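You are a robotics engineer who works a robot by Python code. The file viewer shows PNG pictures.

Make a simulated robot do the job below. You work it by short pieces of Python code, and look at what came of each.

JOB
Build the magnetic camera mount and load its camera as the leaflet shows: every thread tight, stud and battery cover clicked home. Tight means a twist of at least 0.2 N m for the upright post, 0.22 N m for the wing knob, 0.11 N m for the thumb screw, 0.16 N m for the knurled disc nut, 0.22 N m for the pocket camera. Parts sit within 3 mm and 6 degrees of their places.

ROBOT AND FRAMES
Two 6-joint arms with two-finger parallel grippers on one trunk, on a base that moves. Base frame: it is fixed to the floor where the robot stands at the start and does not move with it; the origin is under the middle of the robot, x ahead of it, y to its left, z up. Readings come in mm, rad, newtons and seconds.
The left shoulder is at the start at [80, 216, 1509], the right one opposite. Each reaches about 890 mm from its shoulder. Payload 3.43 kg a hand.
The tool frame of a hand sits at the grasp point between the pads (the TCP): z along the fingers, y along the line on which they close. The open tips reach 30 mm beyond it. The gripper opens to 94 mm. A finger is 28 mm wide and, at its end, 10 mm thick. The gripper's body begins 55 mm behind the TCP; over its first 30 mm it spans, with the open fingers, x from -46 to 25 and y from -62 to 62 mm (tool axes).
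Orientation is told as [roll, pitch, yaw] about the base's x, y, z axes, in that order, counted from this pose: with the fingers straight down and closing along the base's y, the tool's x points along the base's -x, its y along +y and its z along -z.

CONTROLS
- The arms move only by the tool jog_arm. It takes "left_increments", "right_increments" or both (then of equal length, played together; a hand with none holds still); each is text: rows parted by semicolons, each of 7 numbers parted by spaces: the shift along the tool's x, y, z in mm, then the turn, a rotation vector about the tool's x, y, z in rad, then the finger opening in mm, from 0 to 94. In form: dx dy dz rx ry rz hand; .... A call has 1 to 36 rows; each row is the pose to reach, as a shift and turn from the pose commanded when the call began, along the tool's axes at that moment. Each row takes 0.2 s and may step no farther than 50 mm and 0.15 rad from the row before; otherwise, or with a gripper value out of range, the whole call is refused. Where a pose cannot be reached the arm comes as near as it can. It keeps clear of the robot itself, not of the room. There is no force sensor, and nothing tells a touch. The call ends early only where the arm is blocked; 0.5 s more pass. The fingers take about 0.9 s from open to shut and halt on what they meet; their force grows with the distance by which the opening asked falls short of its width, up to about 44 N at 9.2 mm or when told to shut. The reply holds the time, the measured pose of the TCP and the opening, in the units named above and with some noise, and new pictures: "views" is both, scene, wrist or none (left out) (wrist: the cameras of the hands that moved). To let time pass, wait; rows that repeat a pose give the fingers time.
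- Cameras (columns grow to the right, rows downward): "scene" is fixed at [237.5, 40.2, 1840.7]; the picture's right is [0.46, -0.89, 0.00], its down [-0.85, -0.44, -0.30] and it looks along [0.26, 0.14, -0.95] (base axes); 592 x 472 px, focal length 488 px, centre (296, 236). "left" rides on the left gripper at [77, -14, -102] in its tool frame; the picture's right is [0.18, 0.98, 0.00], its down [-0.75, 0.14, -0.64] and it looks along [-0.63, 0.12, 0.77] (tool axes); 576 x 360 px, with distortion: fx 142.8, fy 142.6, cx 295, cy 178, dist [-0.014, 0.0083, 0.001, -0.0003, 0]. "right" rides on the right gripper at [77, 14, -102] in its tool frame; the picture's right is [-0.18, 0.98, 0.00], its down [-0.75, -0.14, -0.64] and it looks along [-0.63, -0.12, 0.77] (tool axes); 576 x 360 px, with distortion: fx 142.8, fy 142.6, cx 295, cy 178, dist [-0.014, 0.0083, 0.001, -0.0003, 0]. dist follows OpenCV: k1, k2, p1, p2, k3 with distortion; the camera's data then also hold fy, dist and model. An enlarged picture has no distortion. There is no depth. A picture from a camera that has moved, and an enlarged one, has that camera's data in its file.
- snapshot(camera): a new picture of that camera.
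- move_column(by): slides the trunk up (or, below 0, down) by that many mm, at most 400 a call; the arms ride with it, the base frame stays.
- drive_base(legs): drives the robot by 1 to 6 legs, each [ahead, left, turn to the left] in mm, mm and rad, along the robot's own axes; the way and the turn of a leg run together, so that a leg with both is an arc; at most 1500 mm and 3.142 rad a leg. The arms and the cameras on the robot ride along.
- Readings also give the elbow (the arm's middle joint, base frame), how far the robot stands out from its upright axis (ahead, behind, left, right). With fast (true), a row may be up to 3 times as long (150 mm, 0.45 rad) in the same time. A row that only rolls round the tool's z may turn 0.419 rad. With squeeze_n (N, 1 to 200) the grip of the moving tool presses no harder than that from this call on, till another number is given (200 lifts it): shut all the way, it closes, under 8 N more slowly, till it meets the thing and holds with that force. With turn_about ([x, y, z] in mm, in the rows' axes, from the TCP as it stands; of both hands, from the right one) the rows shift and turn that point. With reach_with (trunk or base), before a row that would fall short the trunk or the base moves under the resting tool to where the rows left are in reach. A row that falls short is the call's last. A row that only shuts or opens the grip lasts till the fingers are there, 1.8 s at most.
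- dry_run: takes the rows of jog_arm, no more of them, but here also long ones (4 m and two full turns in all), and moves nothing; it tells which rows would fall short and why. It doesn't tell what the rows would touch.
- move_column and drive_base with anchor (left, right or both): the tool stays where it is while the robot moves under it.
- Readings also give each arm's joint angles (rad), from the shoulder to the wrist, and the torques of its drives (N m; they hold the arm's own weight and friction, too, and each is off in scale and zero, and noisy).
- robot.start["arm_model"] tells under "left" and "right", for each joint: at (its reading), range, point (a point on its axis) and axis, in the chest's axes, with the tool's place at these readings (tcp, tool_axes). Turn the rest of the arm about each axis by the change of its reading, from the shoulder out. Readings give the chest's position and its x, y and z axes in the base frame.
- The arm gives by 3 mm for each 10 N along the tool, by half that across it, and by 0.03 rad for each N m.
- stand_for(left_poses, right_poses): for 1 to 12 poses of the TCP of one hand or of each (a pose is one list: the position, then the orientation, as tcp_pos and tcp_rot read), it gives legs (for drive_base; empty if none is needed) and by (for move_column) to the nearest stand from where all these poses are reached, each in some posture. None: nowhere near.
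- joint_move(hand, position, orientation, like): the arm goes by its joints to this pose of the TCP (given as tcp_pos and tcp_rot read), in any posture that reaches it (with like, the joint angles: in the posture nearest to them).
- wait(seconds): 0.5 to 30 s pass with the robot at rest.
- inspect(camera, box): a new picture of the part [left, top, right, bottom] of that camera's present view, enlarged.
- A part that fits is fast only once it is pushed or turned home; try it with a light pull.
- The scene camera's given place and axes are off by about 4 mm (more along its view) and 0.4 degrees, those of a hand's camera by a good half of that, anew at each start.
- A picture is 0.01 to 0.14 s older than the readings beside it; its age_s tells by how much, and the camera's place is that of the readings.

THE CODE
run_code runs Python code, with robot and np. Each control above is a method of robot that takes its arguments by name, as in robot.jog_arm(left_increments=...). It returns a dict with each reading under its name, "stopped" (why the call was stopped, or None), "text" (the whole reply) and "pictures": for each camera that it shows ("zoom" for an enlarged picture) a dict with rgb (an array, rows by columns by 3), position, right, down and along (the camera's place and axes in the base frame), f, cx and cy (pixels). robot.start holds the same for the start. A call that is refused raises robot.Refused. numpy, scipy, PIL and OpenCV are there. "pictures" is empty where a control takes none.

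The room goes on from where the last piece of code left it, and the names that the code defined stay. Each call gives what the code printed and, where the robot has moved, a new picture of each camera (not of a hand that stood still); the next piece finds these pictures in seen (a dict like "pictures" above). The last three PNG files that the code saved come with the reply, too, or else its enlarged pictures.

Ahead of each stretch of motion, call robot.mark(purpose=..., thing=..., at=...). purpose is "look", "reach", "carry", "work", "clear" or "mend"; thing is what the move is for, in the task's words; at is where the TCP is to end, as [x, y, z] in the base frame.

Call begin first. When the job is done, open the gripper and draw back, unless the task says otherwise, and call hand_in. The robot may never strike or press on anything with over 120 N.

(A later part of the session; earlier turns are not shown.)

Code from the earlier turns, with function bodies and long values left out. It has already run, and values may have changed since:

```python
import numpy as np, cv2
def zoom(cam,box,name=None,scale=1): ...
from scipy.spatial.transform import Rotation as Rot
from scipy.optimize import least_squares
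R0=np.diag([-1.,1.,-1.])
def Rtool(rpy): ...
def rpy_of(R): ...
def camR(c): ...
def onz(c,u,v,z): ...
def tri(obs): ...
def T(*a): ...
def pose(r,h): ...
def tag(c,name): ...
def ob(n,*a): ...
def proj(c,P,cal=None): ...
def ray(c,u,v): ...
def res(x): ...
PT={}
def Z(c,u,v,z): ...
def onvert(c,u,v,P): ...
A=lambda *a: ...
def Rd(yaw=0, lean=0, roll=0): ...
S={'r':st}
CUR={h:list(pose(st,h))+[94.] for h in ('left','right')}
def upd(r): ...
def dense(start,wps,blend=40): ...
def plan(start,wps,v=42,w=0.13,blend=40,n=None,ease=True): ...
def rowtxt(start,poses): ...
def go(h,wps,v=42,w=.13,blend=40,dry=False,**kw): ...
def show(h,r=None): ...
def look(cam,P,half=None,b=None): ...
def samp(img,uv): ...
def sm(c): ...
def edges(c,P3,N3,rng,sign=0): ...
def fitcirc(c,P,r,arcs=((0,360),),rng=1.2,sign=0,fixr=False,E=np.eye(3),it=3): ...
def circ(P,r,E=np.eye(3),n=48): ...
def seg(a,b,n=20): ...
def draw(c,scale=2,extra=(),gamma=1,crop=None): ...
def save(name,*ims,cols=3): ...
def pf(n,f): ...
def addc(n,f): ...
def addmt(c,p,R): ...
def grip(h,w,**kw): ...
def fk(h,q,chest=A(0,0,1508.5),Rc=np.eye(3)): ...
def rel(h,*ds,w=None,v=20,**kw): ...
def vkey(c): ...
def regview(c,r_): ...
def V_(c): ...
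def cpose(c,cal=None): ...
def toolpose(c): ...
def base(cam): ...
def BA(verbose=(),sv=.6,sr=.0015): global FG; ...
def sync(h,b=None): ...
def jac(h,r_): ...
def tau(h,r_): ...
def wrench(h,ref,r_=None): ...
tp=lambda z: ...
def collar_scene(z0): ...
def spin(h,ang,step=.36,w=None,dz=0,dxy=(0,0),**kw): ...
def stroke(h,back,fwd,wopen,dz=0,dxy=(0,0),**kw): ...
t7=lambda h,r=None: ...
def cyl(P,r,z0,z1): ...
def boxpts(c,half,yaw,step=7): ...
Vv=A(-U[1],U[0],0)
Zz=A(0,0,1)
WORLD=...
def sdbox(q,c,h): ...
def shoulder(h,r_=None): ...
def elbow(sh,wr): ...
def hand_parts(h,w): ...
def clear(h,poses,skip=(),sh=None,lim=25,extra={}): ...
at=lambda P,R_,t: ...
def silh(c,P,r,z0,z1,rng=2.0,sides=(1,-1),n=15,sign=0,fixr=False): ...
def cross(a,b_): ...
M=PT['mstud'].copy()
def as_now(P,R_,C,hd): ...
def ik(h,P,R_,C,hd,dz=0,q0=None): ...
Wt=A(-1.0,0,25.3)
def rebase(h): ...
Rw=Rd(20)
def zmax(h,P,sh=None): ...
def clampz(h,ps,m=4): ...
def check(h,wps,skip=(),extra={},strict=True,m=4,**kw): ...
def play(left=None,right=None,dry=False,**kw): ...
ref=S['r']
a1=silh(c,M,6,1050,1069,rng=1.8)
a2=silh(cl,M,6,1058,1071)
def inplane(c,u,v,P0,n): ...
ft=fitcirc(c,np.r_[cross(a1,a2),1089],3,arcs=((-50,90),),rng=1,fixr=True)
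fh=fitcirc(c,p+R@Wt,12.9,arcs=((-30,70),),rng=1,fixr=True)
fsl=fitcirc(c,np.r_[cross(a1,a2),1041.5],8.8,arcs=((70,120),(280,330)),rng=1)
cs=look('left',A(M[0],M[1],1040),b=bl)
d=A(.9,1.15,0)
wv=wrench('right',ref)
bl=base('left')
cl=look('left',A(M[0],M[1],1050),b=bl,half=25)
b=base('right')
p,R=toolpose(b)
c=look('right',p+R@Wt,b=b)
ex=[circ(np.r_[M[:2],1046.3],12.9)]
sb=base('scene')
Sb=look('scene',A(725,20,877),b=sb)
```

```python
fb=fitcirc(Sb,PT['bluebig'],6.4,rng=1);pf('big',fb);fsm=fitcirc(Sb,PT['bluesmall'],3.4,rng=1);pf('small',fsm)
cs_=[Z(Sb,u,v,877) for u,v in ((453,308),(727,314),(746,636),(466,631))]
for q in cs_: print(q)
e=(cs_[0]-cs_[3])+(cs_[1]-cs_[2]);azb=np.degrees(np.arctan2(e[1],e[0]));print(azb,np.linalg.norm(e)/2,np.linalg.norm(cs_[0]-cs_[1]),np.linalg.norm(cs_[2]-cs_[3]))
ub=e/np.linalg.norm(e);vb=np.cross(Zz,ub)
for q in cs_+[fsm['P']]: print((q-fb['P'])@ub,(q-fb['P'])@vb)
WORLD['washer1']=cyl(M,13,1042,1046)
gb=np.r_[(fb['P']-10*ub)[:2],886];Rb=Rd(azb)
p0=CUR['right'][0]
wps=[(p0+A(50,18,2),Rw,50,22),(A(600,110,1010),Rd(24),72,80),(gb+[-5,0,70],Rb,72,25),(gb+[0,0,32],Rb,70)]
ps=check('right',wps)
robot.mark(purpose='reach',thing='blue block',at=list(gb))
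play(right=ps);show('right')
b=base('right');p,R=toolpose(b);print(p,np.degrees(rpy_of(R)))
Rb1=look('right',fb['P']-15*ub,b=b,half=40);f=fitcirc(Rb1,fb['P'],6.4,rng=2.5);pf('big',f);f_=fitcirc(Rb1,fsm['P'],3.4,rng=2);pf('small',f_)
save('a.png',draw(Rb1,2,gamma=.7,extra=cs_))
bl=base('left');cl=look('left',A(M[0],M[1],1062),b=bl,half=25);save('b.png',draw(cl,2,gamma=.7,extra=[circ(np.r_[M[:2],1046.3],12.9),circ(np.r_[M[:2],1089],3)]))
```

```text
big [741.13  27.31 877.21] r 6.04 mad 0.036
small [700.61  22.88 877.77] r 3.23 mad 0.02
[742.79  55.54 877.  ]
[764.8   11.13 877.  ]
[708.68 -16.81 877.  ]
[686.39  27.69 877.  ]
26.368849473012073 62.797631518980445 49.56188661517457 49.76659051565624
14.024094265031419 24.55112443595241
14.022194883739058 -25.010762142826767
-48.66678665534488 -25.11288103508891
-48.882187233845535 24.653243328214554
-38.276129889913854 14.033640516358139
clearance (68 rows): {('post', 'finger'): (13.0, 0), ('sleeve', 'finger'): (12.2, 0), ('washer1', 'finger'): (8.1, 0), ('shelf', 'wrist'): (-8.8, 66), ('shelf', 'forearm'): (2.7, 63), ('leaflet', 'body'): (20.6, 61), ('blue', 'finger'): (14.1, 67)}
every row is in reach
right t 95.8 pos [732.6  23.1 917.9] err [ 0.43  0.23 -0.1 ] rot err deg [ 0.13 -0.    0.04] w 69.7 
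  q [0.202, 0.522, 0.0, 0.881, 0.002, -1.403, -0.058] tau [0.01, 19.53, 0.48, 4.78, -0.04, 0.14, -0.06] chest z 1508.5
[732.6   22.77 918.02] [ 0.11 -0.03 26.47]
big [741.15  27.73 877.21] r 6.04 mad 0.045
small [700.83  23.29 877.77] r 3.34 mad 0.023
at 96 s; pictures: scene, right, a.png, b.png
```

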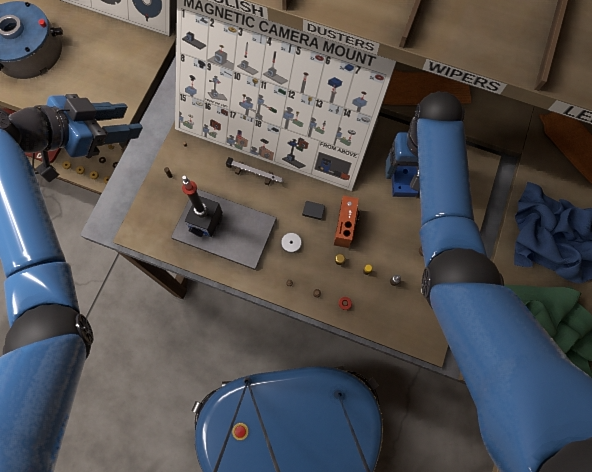

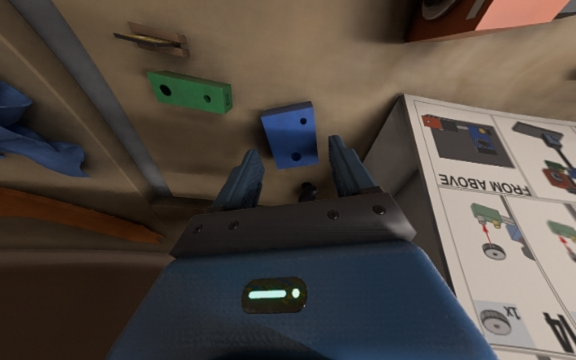

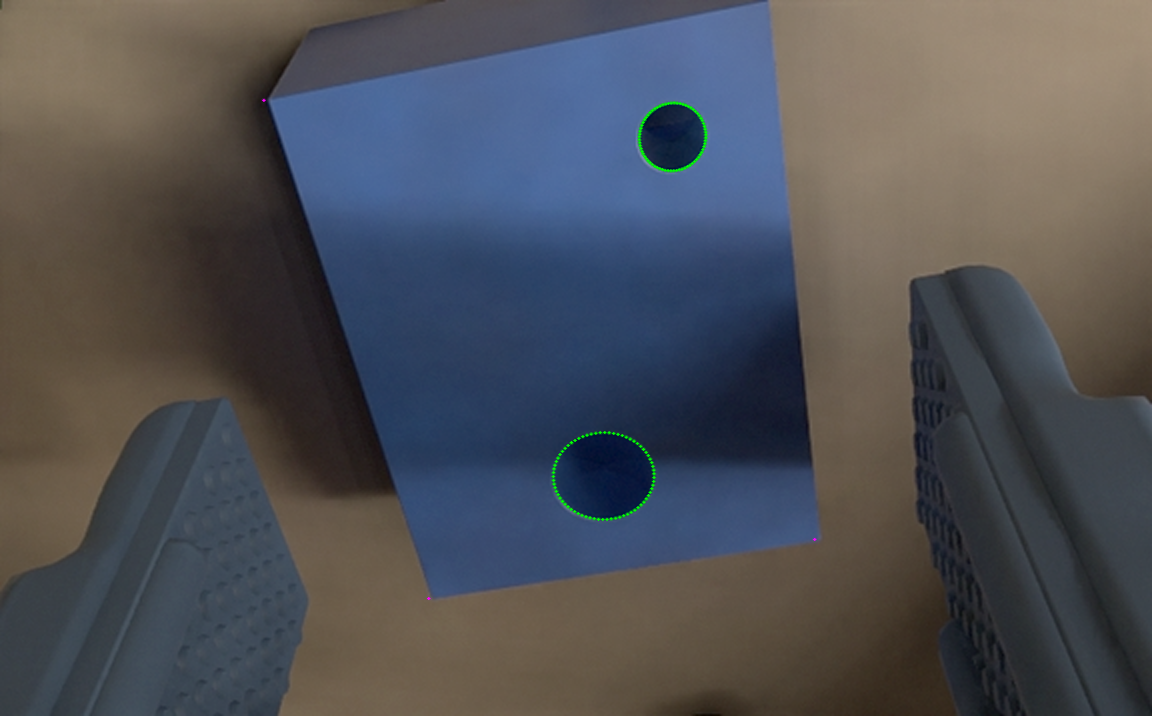

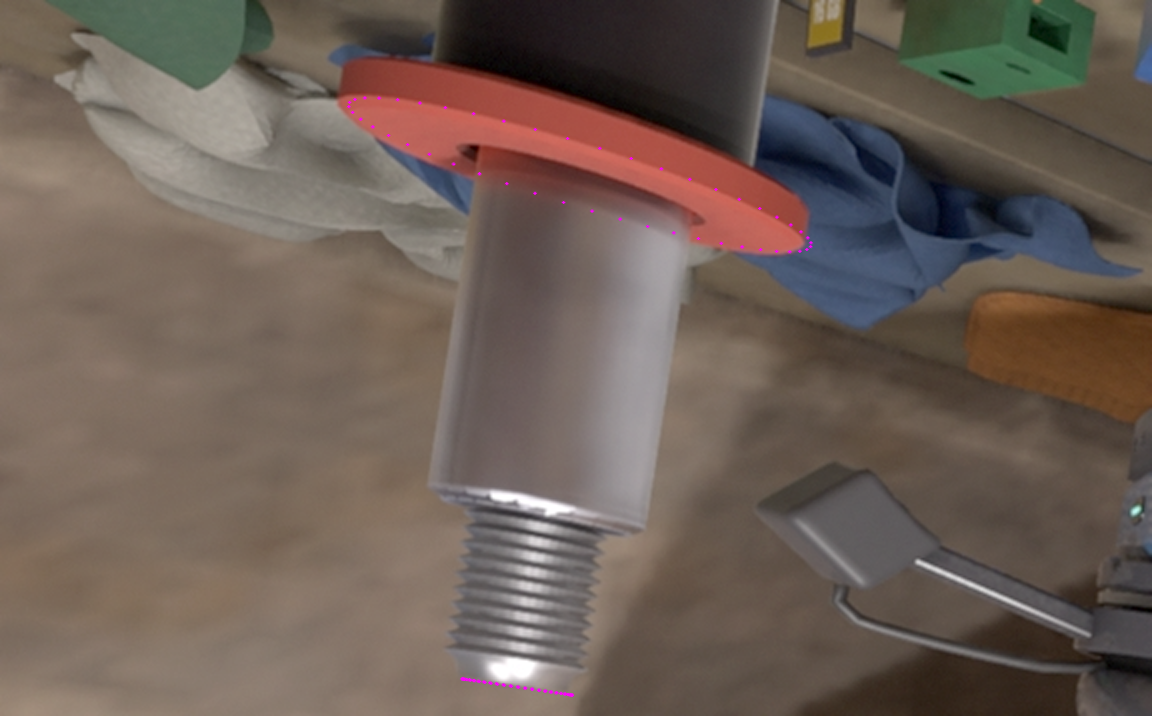

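```python
wr=p-205*R[:,2];print(wr)
sb=base('scene');Sw=look('scene',wr,b=sb,half=110);Lw2=look('left',wr-[0,0,40],b=bl,half=150)
def sph(c,P,r):
    o,_=cpose(c);d=(P-o)/np.linalg.norm(P-o);a=np.cross(d,Zz);a/=np.linalg.norm(a);return circ(P,r,np.array([a,np.cross(d,a),d]).T)
shl=[seg(A(771,80,z)+Vv*300,A(771,80,z)-Vv*300,60) for z in (1160,1188)]
save('a.png',draw(Sw,2,gamma=.7,extra=[sph(Sw,wr,40),wr]+shl));save('b.png',draw(Lw2,2,gamma=.7,extra=[sph(Lw2,wr,40),wr]+shl))
```

```text
[ 732.67   22.36 1123.02]
at 96 s; pictures: a.png, b.png
```

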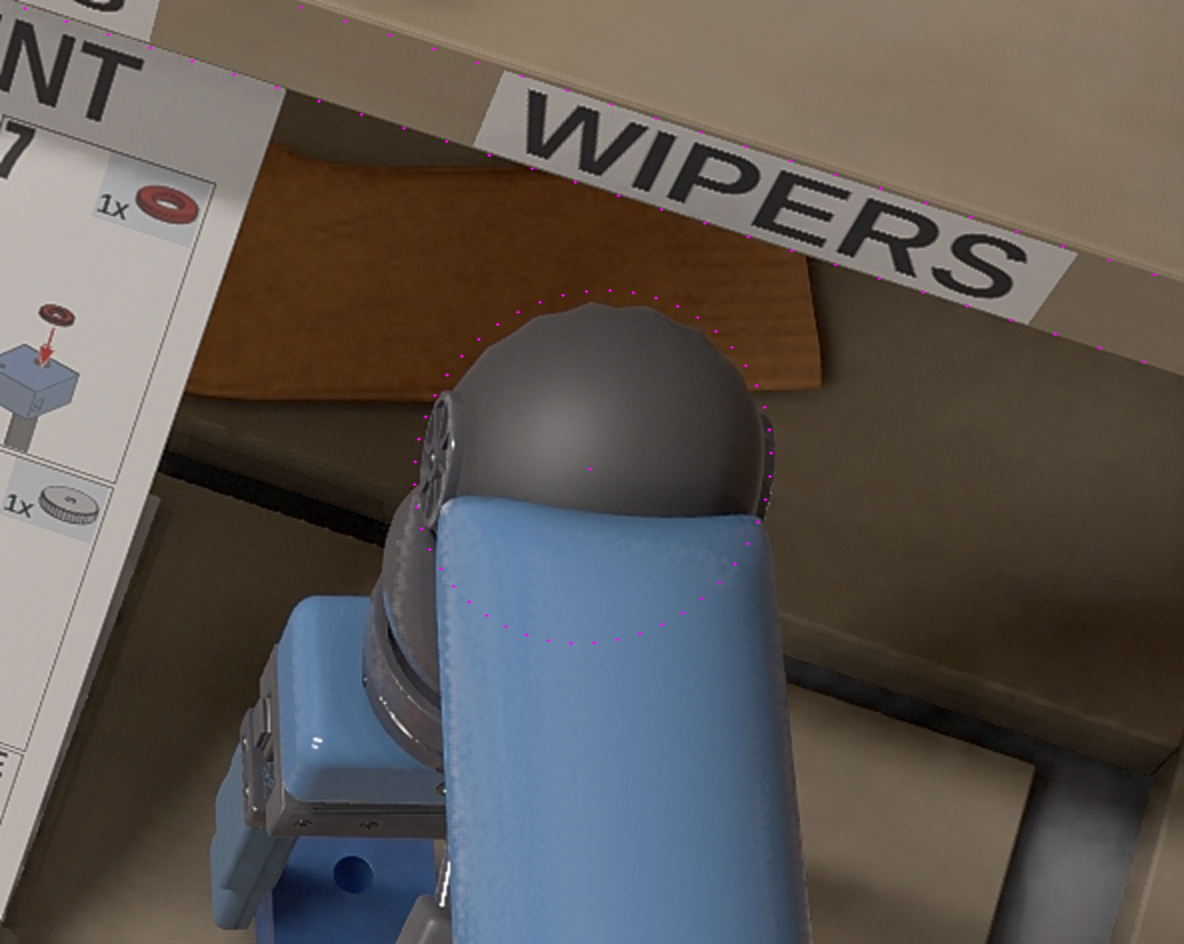

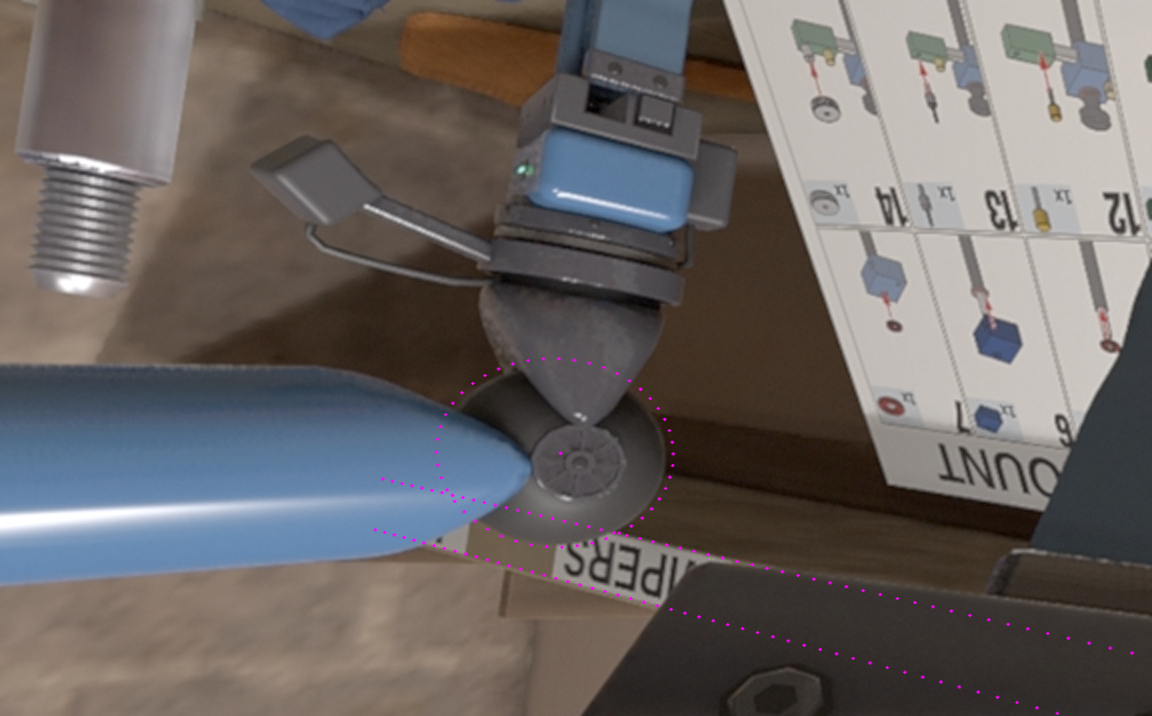

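```python
def hand_parts(h,w):
    cy=-14 if h=='left' else 14
    return {'finger':[(A(0,s*(w/2+5.5),17),A(14,5.5,13)) for s in (1,-1)]+[(A(0,s*(w/2+8),-25),A(15,10,30)) for s in (1,-1)],
     'body':[(A(-10.5,0,-70),A(35.5,62,15)),(A(-10,0,-97),A(37,57,14)),(A(0,0,-140),A(37,37,32))],'cam':[(A(87,cy,-110),A(23,20,23)),(A(62,cy,-132),A(30,10,16))]}
def clear(h,poses,skip=(),sh=None,lim=25,extra={}):
    sh=shoulder(h) if sh is None else sh;out={}
    for i,(p,R,w) in enumerate(poses):
        wr=p-205*R[:,2];el=elbow(sh,wr);hp=hand_parts(h,w);hp.update(extra)
        for n,Q in WORLD.items():
            if n in skip: continue
            q=(Q-p)@R
            for k,bs in hp.items():
                d=min(sdbox(q,*b_).min() for b_ in bs)
                if d<out.get((n,k),(lim,))[0]: out[n,k]=(round(d,1),i)
            t=np.clip((Q-el)@(wr-el)/319.7**2,0,1);d=np.linalg.norm(Q-el-t[:,None]*(wr-el),axis=1).min()-41
            if d<out.get((n,'forearm'),(lim,))[0]: out[n,'forearm']=(round(d,1),i)
    print('clearance (%d rows):'%len(poses),{k:(float(v[0]),v[1]) for k,v in out.items()})
    return min([v[0] for v in out.values()]+[lim])
def check(h,wps,skip=(),extra={},strict=True,m=4,need=3,**kw):
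    ps=clampz(h,plan(CUR[h],wps,**kw),m);d=clear(h,clampz(h,plan(CUR[h],wps,v=8,w=.04,blend=kw.get('blend',40)),m),skip,extra=extra);r=play(**{h:ps},dry=True)
    if strict and 'every row is in reach' not in r['text']: raise RuntimeError('out of reach')
    if strict and d<need: raise RuntimeError('too close')
    return ps
sync('right',Rb1)
gb=np.r_[(f['P']-10*ub)[:2],886]
go('right',[(gb,Rb,62)],v=14);show('right')
grip('right',0,squeeze_n=200);show('right')
b=base('right');p,R=toolpose(b);print(p,np.degrees(rpy_of(R)))
Rb2=look('right',fb['P']-15*ub,b=b,half=40);f=fitcirc(Rb2,fb['P'],6.05,rng=2);pf('big',f);f_=fitcirc(Rb2,fsm['P'],3.3,rng=2);pf('small',f_)
Ht=(f['P']-p)@R;St=(f_['P']-p)@R;print(Ht,St)
save('a.png',draw(Rb2,2,gamma=.7,extra=cs_))
```

```text
right sync [732.6   22.77 918.02] d [ 0.43 -0.1   0.02] rot [0.11 0.02 0.1 ]
right t 97.2 pos [732.5  23.6 886.8] err [0.31 0.31 0.8 ] rot err deg [0.08 0.1  0.04] w 62.0 
  q [0.201, 0.583, 0.0, 0.668, 0.002, -1.253, -0.056] tau [0.57, 20.05, 0.24, 4.14, -0.06, 0.25, -0.19] chest z 1508.5
right t 98.8 pos [732.3  23.3 886.5] err [0.11 0.01 0.5 ] rot err deg [ 0.1  -0.33  0.22] w 49.9 
  q [0.201, 0.574, 0.0, 0.682, 0.002, -1.253, -0.056] tau [0.3, 22.32, 0.44, 4.2, -0.19, 0.49, -0.12] chest z 1508.5
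[732.    23.   886.16] [-0.04 -0.33 26.54]
big [741.93  27.92 877.21] r 6.04 mad 0.041
small [701.21  23.34 877.77] r 3.36 mad 0.029
[-11.03  -0.02   9.01] [27.44 14.08  8.22]
at 99 s; pictures: scene, right, a.png
```

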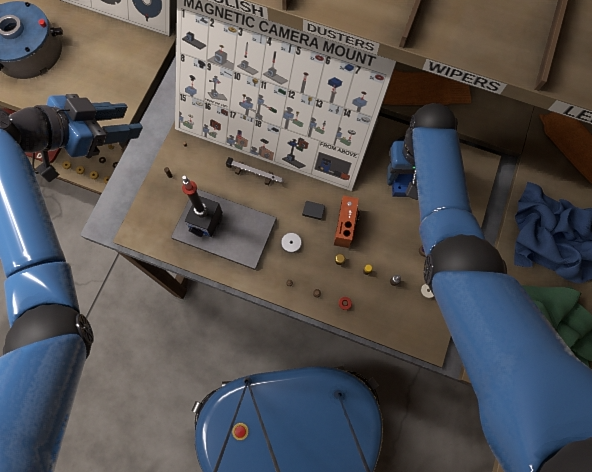

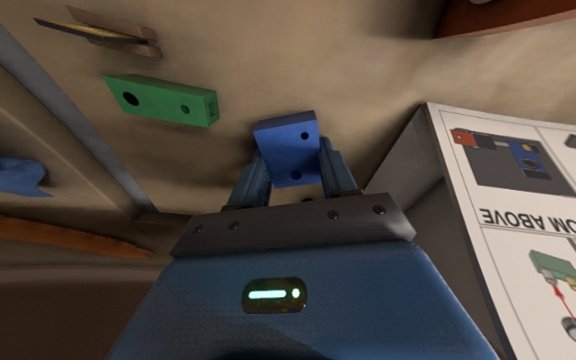

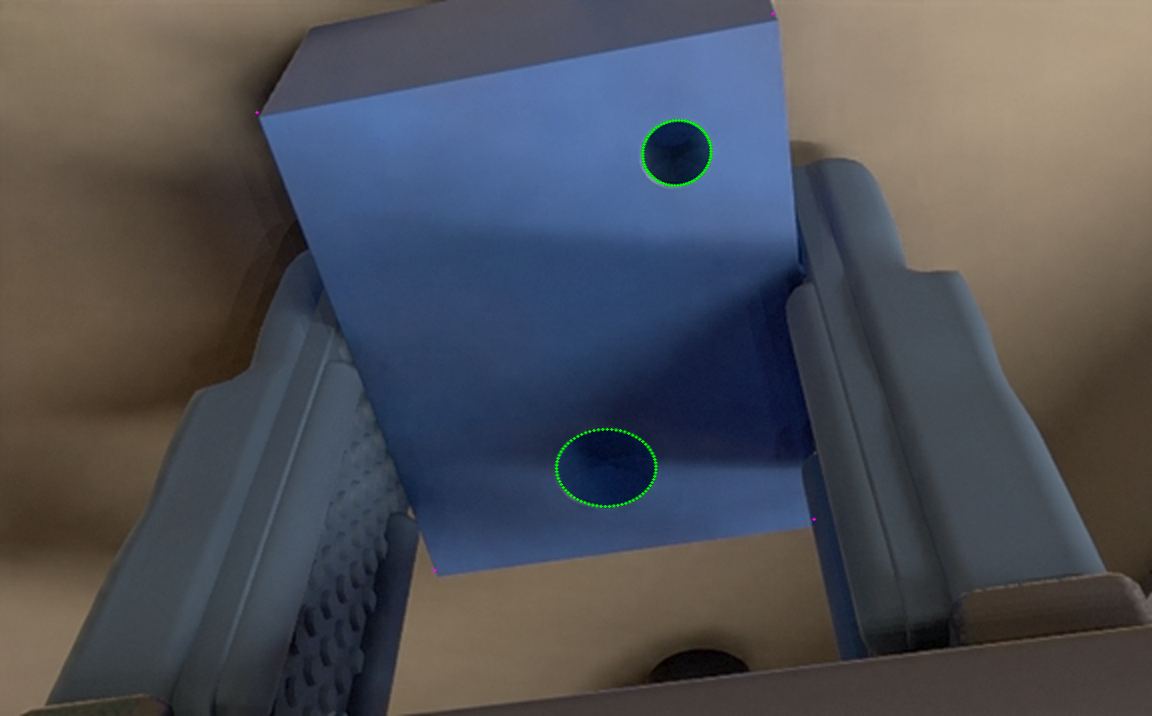

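```python
YAW=6.95;U=A(np.cos(np.radians(YAW)),np.sin(np.radians(YAW)),0);Vv=np.cross(Zz,U)
Rz=lambda a:Rot.from_euler('z',a,degrees=True).as_matrix()
Bk=R.T@Rz(azb+.1)            # block's axes in the tool frame
Ht=A(-10.8,0,8.7);Hb=Ht-24.5*Bk[:,2];print(Hb)
RB=Rz(YAW)@Bk.T
sync('right',Rb2);WORLD.pop('blue',None)
Mr=A(448.7,352.0,0)
blk={'block':[(A(6.7,0,21),A(31.5,25,12.3))]}
p0=CUR['right'][0]
wps=[(p0+[-4,0,30],Rb,0,20),(A(610,120,1020),Rd(18),0,60),(A(520,300,1140),Rd(9),0,25),(at(np.r_[Mr[:2],1094],RB,Hb),RB,0)]
ps=check('right',wps,extra=blk,v=38)
robot.mark(purpose='carry',thing='blue block',at=list(at(np.r_[Mr[:2],1046.3],RB,Hb)))
play(right=ps);show('right');ref=S['r']
b=base('right');p,R=toolpose(b);print(p,np.degrees(rpy_of(R)),p+R@Hb)
def blockpts(p,R,z): return [p+R@(Ht+Bk@A(a,b_,z)) for a,b_ in ((14,24.8),(14,-24.8),(-48.8,-24.8),(-48.8,24.8))]
def outline(q): return [seg(q[i],q[(i+1)%len(q)],25) for i in range(len(q))]
c=look('right',A(420,350,1000),b=b,half=110);bl=base('left');cl=look('left',A(M[0]-15,M[1],1095),b=bl,half=35)
ex=[circ(np.r_[M[:2],1089],3)]+outline(blockpts(p,R,0))+outline(blockpts(p,R,-24.5))
save('a.png',draw(c,2,gamma=.8,extra=[PT[k] for k in ('magFL','magFR','plateFL','plateFR')]+[circ(p+R@Ht,6.1)]));save('b.png',draw(cl,2,gamma=.8,extra=ex))
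```

```text
[-10.66   0.02  33.2 ]
right sync [732.    23.   886.16] d [-0.18 -0.29  0.16] rot [ 0.11 -0.32  0.17]
clearance (69 rows): {('leaflet', 'body'): (8.8, 7), ('shelf', 'forearm'): (24.2, 4), ('leaflet', 'block'): (18.9, 14), ('camera', 'block'): (21.2, 14), ('post', 'block'): (4.9, 68), ('post', 'finger'): (8.2, 68)}
every row is in reach
right t 103.2 pos [ 440.   352.2 1127. ] err [ 2.07  1.52 -0.14] rot err deg [-0.26  0.13 -0.2 ] w 49.9 
  q [-0.632, 0.682, 0.0, 1.262, -0.003, -1.948, 1.119] tau [0.03, 26.82, 0.6, 6.24, 0.06, 0.09, -0.08] chest z 1508.0
[ 439.59  352.4  1127.01] [-0.31 -0.11  6.83] [ 450.26  353.52 1093.84]
at 103 s; pictures: scene, right, a.png, b.png
```

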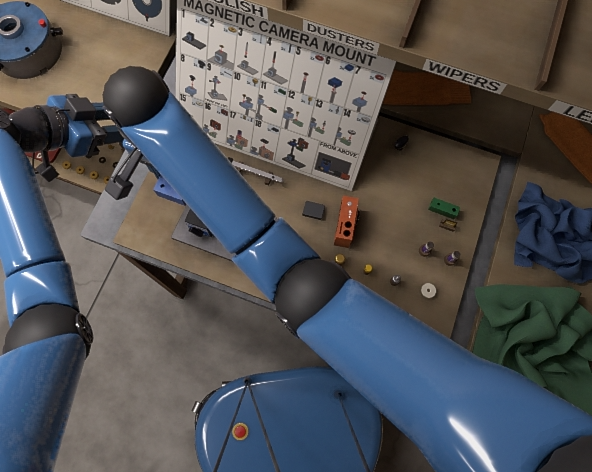

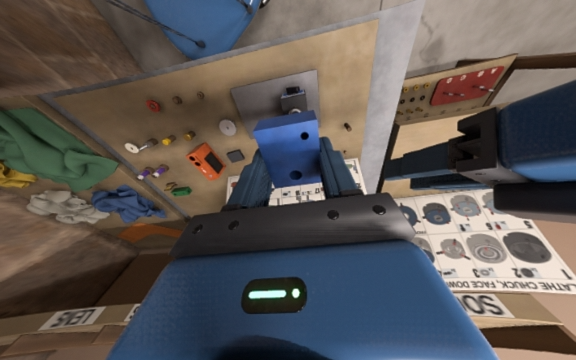

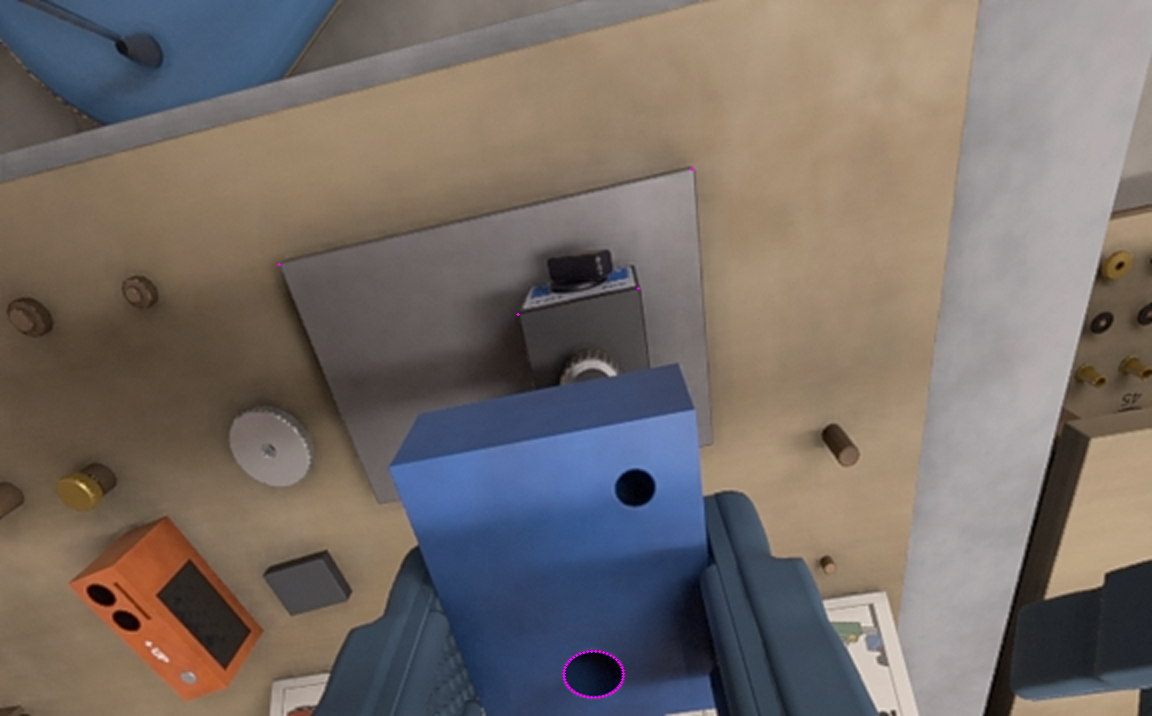

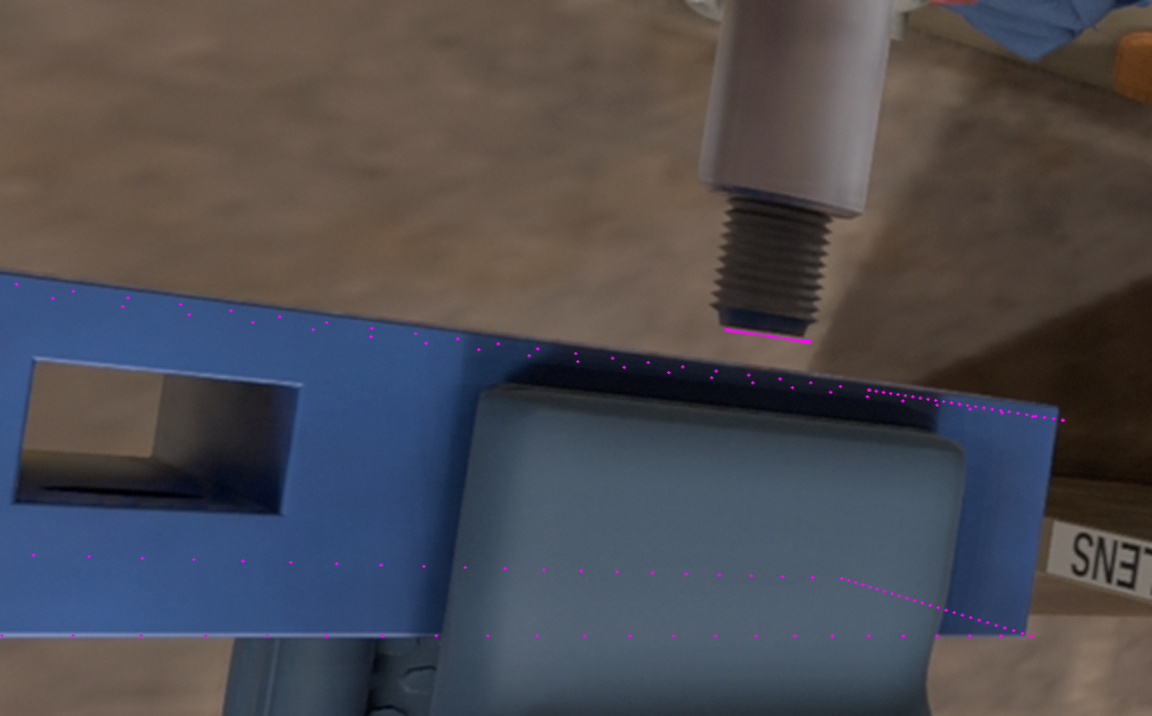

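```python
c2=look('right',A(M[0]-10,M[1],925),b=b)
fc=fitcirc(c2,np.r_[M[:2],937.5],12.0,arcs=((140,235),),rng=1.5,fixr=True);pf('collar',fc)
def fitline(c,a,b_,nrm,rng=1.5,n=25,sign=0):
    P=seg(a,b_,n);N=np.tile(np.array(nrm,float),(n,1));Q,g=edges(c,P,N,rng,sign);t=((Q-P)*N).sum(1);m=np.median(t)
    Q,g=edges(c,P+m*N,N,max(.5,rng/3),sign);t=((Q-P)*N).sum(1);s=np.linspace(-1,1,n)
    k=least_squares(lambda x:x[0]+x[1]*s-t,[m,0],loss='cauchy',f_scale=.1).x;c.setdefault('ov',[]).append(Q);return np.round(k,2)
mc=np.r_[M[:2],919.2]
print('mag L',fitline(c2,mc+25*Vv-27*U,mc+25*Vv-3*U,Vv),'mag R',fitline(c2,mc-25*Vv-27*U,mc-25*Vv-3*U,Vv),'front',fitline(c2,mc-30*U-20*Vv,mc-30*U+20*Vv,U))
a2=silh(cl,M,6,1058,1071);print(a2)
q=blockpts(p,R,0);q2=blockpts(p,R,-24.5)
print('block back edge',fitline(cl,q[0]-[0,0,3],q2[0]+[0,0,2],U),'top',fitline(cl,q[0]-38*U,q[0]-55*U,Zz),'bottom',fitline(cl,q2[0]-2*U,q2[0]-55*U,Zz,rng=2.5))
cl2=look('left',q[3]+[0,0,-12],b=bl,half=30);print('block front edge',fitline(cl2,q[3]-[0,0,3],q2[3]+[0,0,2],U))
for u,v in ((34,358),(301,384),(280,514),(15,501)): print('square hole',((inplane(cl,u,v,q[0],R@Bk[:,1])-p)@R-Ht)@Bk)
save('a.png',draw(c2,2,crop=(A(M[0]-10,M[1],925),300)),draw(cl2,2,crop=(q[3]+[0,0,-12],300)))
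```

```text
collar [448.62 353.08 937.5 ] r 12.0 mad 0.039
mag L [ 0.32 -0.02] mag R [ 0.83 -0.03] front [-0.77  0.05]
{'n': array([0.93, 0.38]), 'd': np.float64(548.194379029015), 'off': -0.04, 'r': 5.56}
block back edge [-0.47  0.03] top [0.36 0.01] bottom [-1.35  0.12]
block front edge [-0.85  0.01]
square hole [-43.92  24.8  -20.09]
square hole [-33.28  24.8  -20.12]
square hole [-33.35  24.8   -9.72]
square hole [-43.82  24.8   -9.74]
at 103 s; pictures: a.png
```

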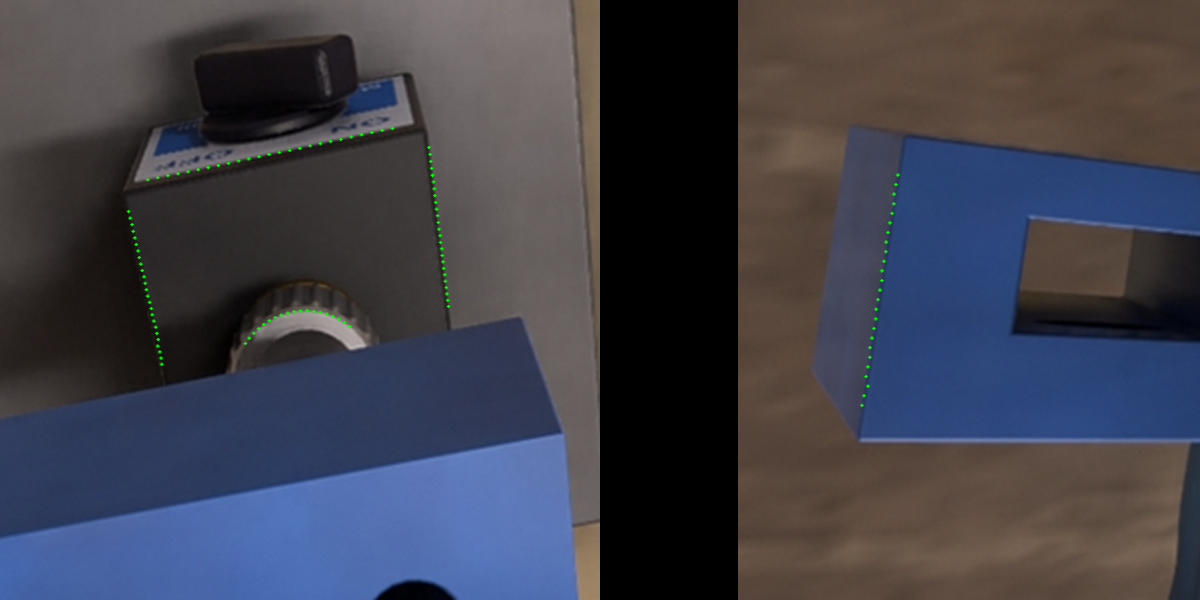

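```python
Ht=A(-10.8,0,8.35);Hb=Ht-26*Bk[:,2]
hb=p+R@Hb;dl=a2['n']@(hb-.58*U)[:2]-a2['d'];print('left lateral',dl,'V',(hb-M)@Vv)
tgt=hb-dl/(a2['n']@U[:2])*U+(.3-(hb-M)@Vv)*Vv;print(hb,tgt)
sync('right',c2)
hz=lambda z:at(np.r_[tgt[:2],z],RB,Hb)
go('right',[(hz(1088),RB,0,0),(hz(1070),RB,0)],v=5);show('right');print(wrench('right',ref))
bl=base('left');cl=look('left',A(M[0]-15,M[1],1075),b=bl,half=35);b=base('right');p,R=toolpose(b);print(p+R@Hb)
save('b.png',draw(cl,1,gamma=.8,extra=outline(blockpts(p,R,0))+outline(blockpts(p,R,-26))))
```

```text
left lateral 1.563349642019034 V 0.33819371537878806
[ 450.25  353.51 1092.69] [ 448.65  353.28 1092.69]
right sync [ 439.59  352.4  1127.01] d [ 1.66  1.72 -0.12] rot [-0.29  0.18 -0.19]
right t 105.1 pos [ 436.9  351.8 1105. ] err [-0.98 -0.16  0.71] rot err deg [ 0.28 -0.04 -0.26] w 49.9 
  q [-0.634, 0.656, 0.0, 1.237, -0.003, -1.888, 1.122] tau [0.6, 26.25, 0.33, 6.38, -0.13, 0.77, -0.18] chest z 1508.0
[ 1.14 -0.32 -2.04  0.63 -0.21  0.1 ]
[ 447.63  353.02 1070.56]
at 105 s; pictures: scene, right, b.png
```

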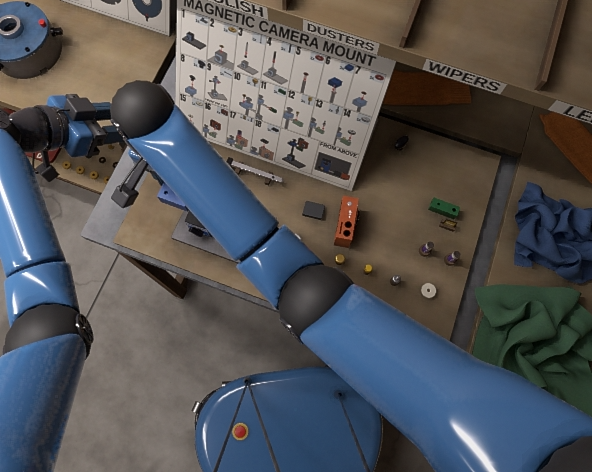

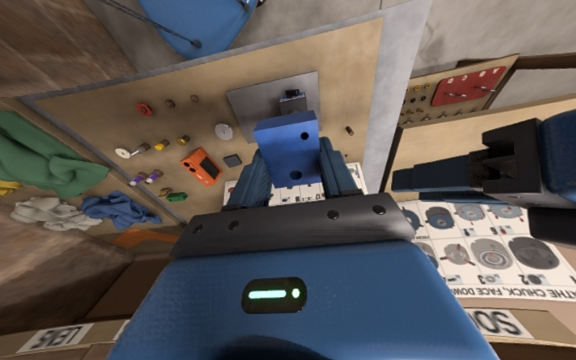

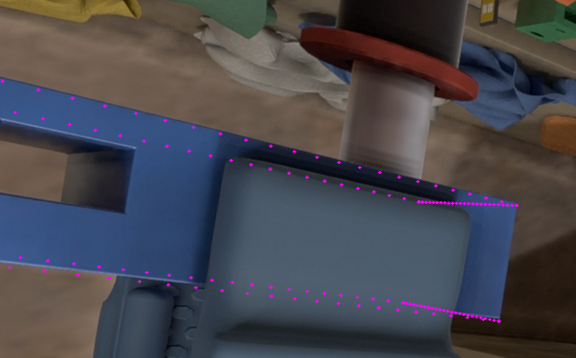

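```python
go('right',[(hz(1044.2)+A(.4,0,0),RB,0)],v=8);show('right');print(wrench('right',ref))
bl=base('left');cl=look('left',A(M[0]-15,M[1],1060),b=bl,half=35);b=base('right');p,R=toolpose(b);print(p+R@Hb,np.degrees(rpy_of(R@Bk@R0)))
c=look('right',p+R@Ht,b=b)
save('b.png',draw(cl,1,gamma=.8,extra=outline(blockpts(p,R,0))+outline(blockpts(p,R,-26))),draw(c,1,gamma=.7))
```

```text
right t 106.3 pos [ 438.   351.4 1081.6] err [-0.28 -0.56  3.11] rot err deg [ 0.4  -0.08 -0.2 ] w 49.9 
  q [-0.634, 0.642, 0.0, 1.185, -0.005, -1.82, 1.122] tau [0.63, 24.28, 0.63, 5.23, -0.21, 0.69, -0.19] chest z 1508.8
[ 1.2  -0.41 -5.38  0.56 -0.25  0.11]
[ 448.56  352.78 1046.91] [ 0.31 -0.16  6.82]
at 106 s; pictures: scene, right, b.png
```

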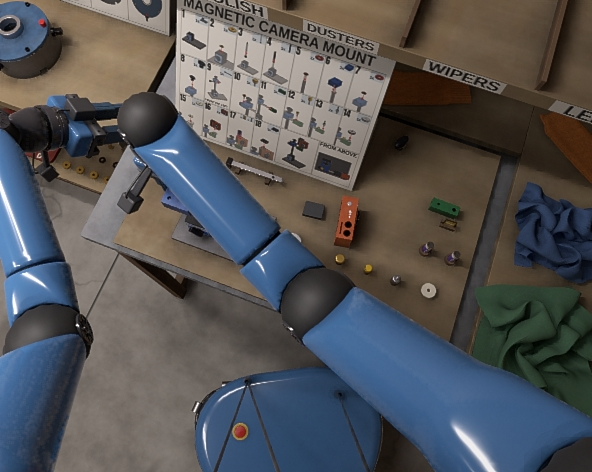

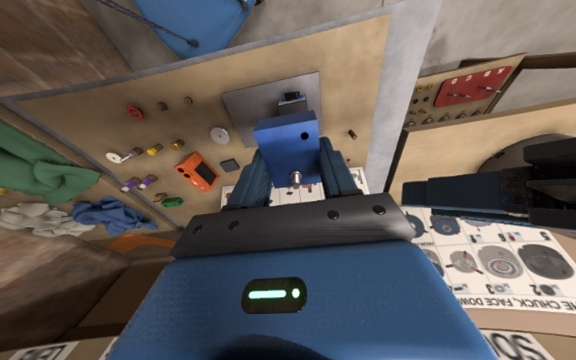

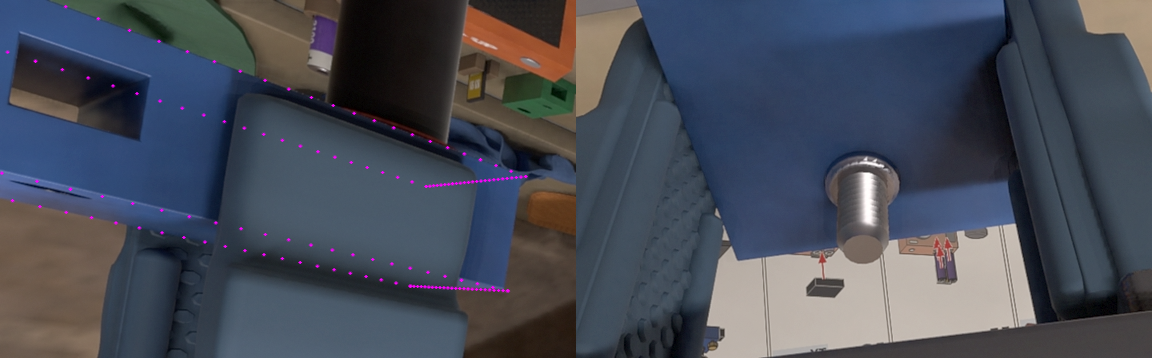

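```python
WORLD['blue']=boxpts(M*[1,1,0]-17.4*U+[0,0,1059.5],A(31.4,24.8,13),YAW,4)
robot.mark(purpose='clear',thing='blue block',at=[490,350,1100])
grip('right',64)
p0=CUR['right'][0];R2p=PT['red2'].copy()
wps=[(p0+58*U+[0,0,25],RB,64,18),(A(495,250,1060),Rd(8),50,50),(A(R2p[0]+8,R2p[1]+15,960),Rd(8),42,40),(A(R2p[0],R2p[1],915),Rd(7),38)]
ps=check('right',wps)
robot.mark(purpose='reach',thing='second red washer',at=[R2p[0],R2p[1],887.5])
play(right=ps);show('right')
b=base('right');p,R=toolpose(b);c=look('right',R2p,b=b);f=fitcirc(c,R2p,12.9,rng=2);pf('red2',f)
bl=base('left');cl=look('left',A(M[0]-15,M[1],1065),b=bl,half=40)
sb=base('scene');cs=look('scene',A(M[0]-15,M[1],1072),b=sb)
def blockw(z,yaw=YAW,c0=None): c0=M if c0 is None else c0;return [np.r_[c0[:2],z]+Rz(yaw)@A(a,b_,0) for a,b_ in ((14,24.8),(14,-24.8),(-48.8,-24.8),(-48.8,24.8))]
save('a.png',draw(c,1),draw(cl,1,gamma=.8,extra=outline(blockw(1072.5))+outline(blockw(1046.5))));save('b.png',draw(cs,2,extra=blockw(1072.5),crop=(A(M[0]-15,M[1],1072),300)))
```

```text
clearance (60 rows): {('post', 'finger'): (20.3, 13), ('sleeve', 'finger'): (23.4, 13), ('washer1', 'finger'): (17.9, 13), ('blue', 'finger'): (5.6, 0), ('red2', 'finger'): (22.8, 59)}
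every row is in reach
right t 110.0 pos [427.7  16.8 914. ] err [ 0.48 -1.16 -1.  ] rot err deg [ 0.24 -0.09  0.22] w 37.7 
  q [-0.253, -0.251, 0.0, 1.85, 0.002, -1.595, 0.735] tau [0.01, 3.78, 0.35, 4.86, -0.14, 0.19, -0.19] chest z 1508.5
red2 [427.48  17.03 862.78] r 13.25 mad 0.125
at 110 s; pictures: scene, right, a.png, b.png
```

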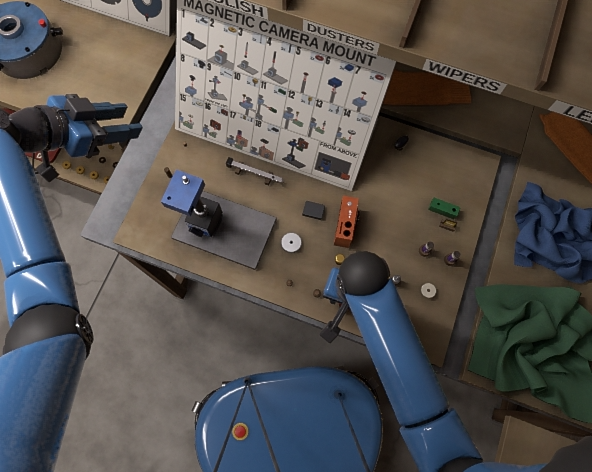

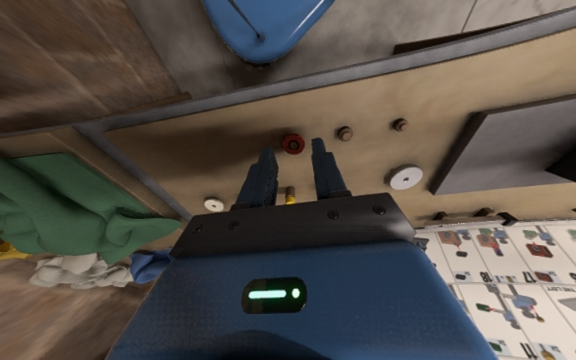

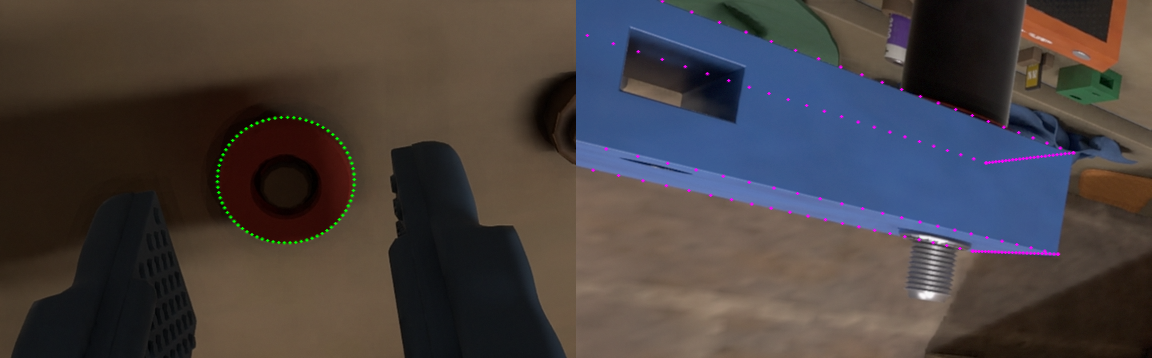

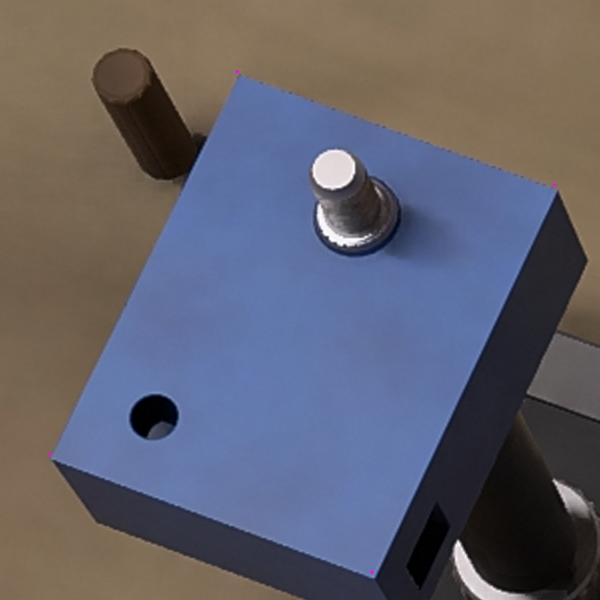

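```python
sync('right',c)
W=np.r_[f['P'][:2]+[.2,0],R2p[2]+25.8]
go('right',[(W,Rd(7),34)],v=14)
grip('right',0,squeeze_n=25);show('right')
b=base('right');p,R=toolpose(b);c=look('right',R2p,b=b)
f2=fitcirc(c,np.r_[f['P'][:2],R2p[2]],12.9,arcs=((-40,55),),rng=1.5,fixr=True);Wt=(f2['P']-p)@R;print(Wt);Wt[1]=0
WORLD.pop('red2',None)
p0=CUR['right'][0];Rw=Rd(15)
wps=[(p0+[0,0,40],Rd(7),0,20),(A(490,200,1040),Rd(12),0,60),(A(490,312,1140),Rw,0,25),(at(A(448.6,352.7,1097.5),Rw,Wt),Rw,0)]
ps=check('right',wps,extra={'washer':[(Wt+[0,0,2],A(13,13,2))]})
robot.mark(purpose='carry',thing='second red washer',at=[448,353,1102])
play(right=ps);show('right');ref=S['r']
b=base('right');p,R=toolpose(b)
c=look('right',A(M[0],M[1],1080),b=b);bl=base('left');cl=look('left',A(M[0],M[1],1085),b=bl)
ex=[circ(p+R@Wt,12.9),circ(np.r_[M[:2],1088.5],3),circ(np.r_[M[:2],1074],6)]+outline(blockw(1072.5))
save('a.png',draw(c,2,gamma=.8,extra=ex));save('b.png',draw(cl,1,gamma=.8,extra=ex))
```

```text
right sync [427.64  17.09 914.23] d [ 0.43 -0.87 -0.77] rot [ 0.2  -0.09  0.24]
right t 113.3 pos [428.3  18.2 888.4] err [ 0.62  1.17 -0.18] rot err deg [ 0.06  0.01 -0.12] w 23.7 
  q [-0.253, -0.239, 0.0, 1.756, 0.002, -1.517, 0.742] tau [1.06, 4.8, 0.47, 4.39, 0.17, 0.28, -0.21] chest z 1509.1
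[ 0.11  0.03 25.67]
clearance (60 rows): {('post', 'finger'): (4.2, 59), ('post', 'washer'): (4.5, 59), ('blue', 'finger'): (20.7, 59), ('blue', 'washer'): (21.0, 59)}
every row is in reach
right t 116.3 pos [ 448.6  353.8 1123.8] err [-0.11  1.07  0.63] rot err deg [-0.08  0.1  -0.22] w 23.7 
  q [-0.616, 0.698, 0.0, 1.223, 0.002, -1.923, 0.969] tau [0.91, 22.36, 0.28, 5.21, 0.09, 0.31, -0.19] chest z 1509.1
at 116 s; pictures: scene, right, a.png, b.png
```

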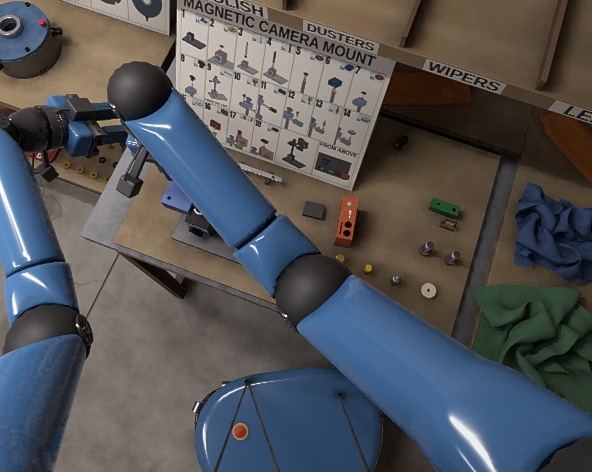

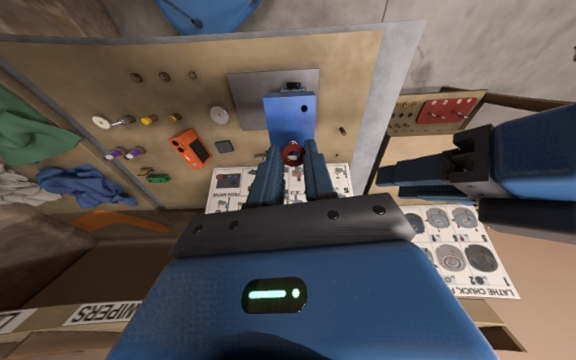

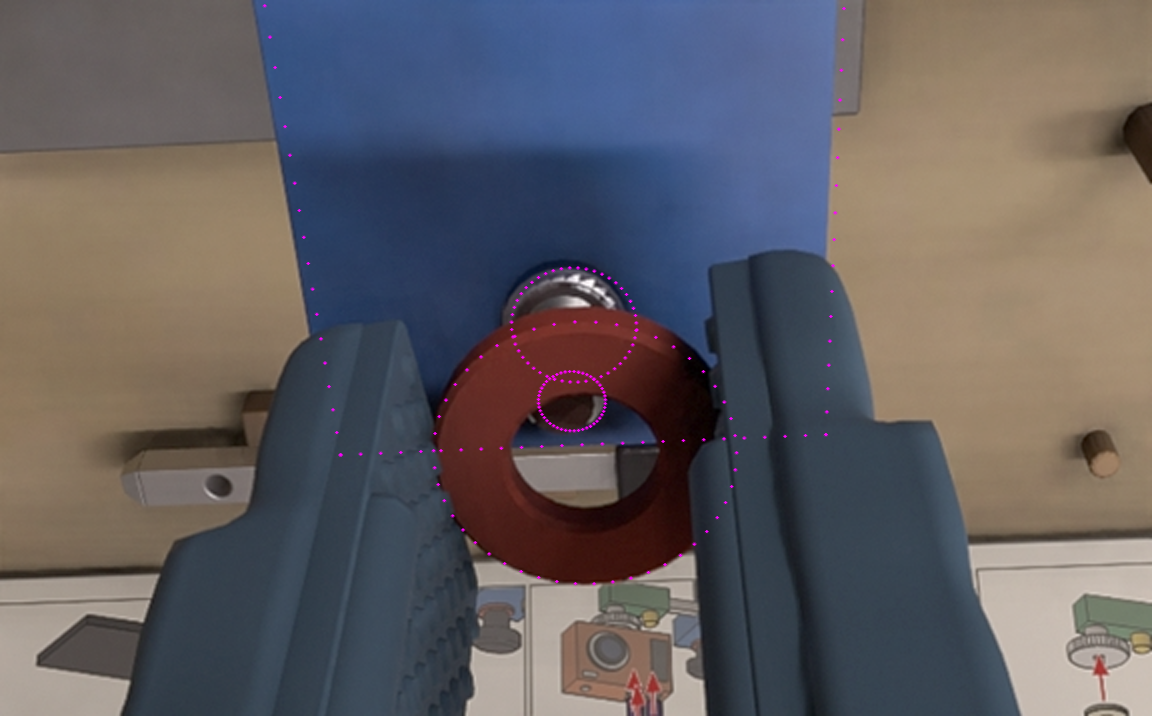

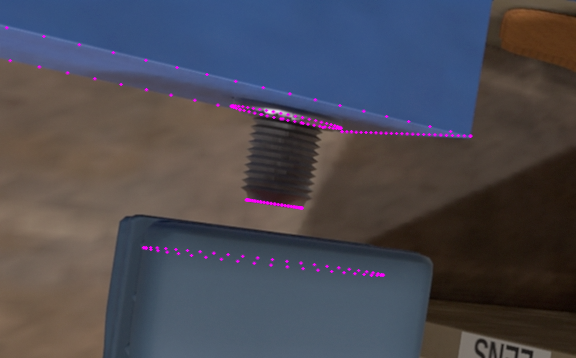

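```python
q=blockw(1072.5)
eL=fitline(c,q[0]-22*U,q[0]-42*U,Vv);eR=fitline(c,q[1]-22*U,q[1]-42*U,Vv);print(eL,eR)
ft=fitcirc(c,np.r_[M[:2]-.8*Vv[:2],1088.5],3,arcs=((-50,80),),rng=.8,fixr=True);pf('tip',ft)
fh=fitcirc(c,p+R@Wt,12.9,arcs=((-30,60),),rng=1,fixr=True);pf('washer',fh)
tg=M+Vv*(eL[0]+eR[0])/2+U*((ft['P']-M)@U);d=np.r_[(tg-fh['P'])[:2],0];print(d)
rel('right',d+[0,0,-4],d+[0,0,-21.3],v=6);show('right');print(wrench('right',ref))
b=base('right');p,R=toolpose(b);c=look('right',p+R@Wt,b=b);bl=base('left');cl=look('left',A(M[0],M[1],1080),b=bl)
save('a.png',draw(c,1,gamma=.8,extra=[circ(p+R@Wt,12.9)]),draw(cl,1,gamma=.8))
```

```text
[-0.63  0.01] [-1.01 -0.  ]
tip [ 448.59  351.91 1088.5 ] r 3.0 mad 0.023
washer [ 448.43  354.18 1098.09] r 12.9 mad 0.016
[ 0.13 -2.04  0.  ]
right t 117.6 pos [ 450.4  353.3 1102.9] err [1.56 2.61 1.03] rot err deg [-0.08  0.1  -0.22] w 23.7 
  q [-0.613, 0.679, 0.0, 1.192, 0.002, -1.873, 0.965] tau [0.76, 21.78, 0.0, 4.02, 0.06, 0.55, -0.23] chest z 1509.2
[ 1.4   4.39 -3.28 -0.69  0.17  0.04]
at 118 s; pictures: scene, right, a.png
```

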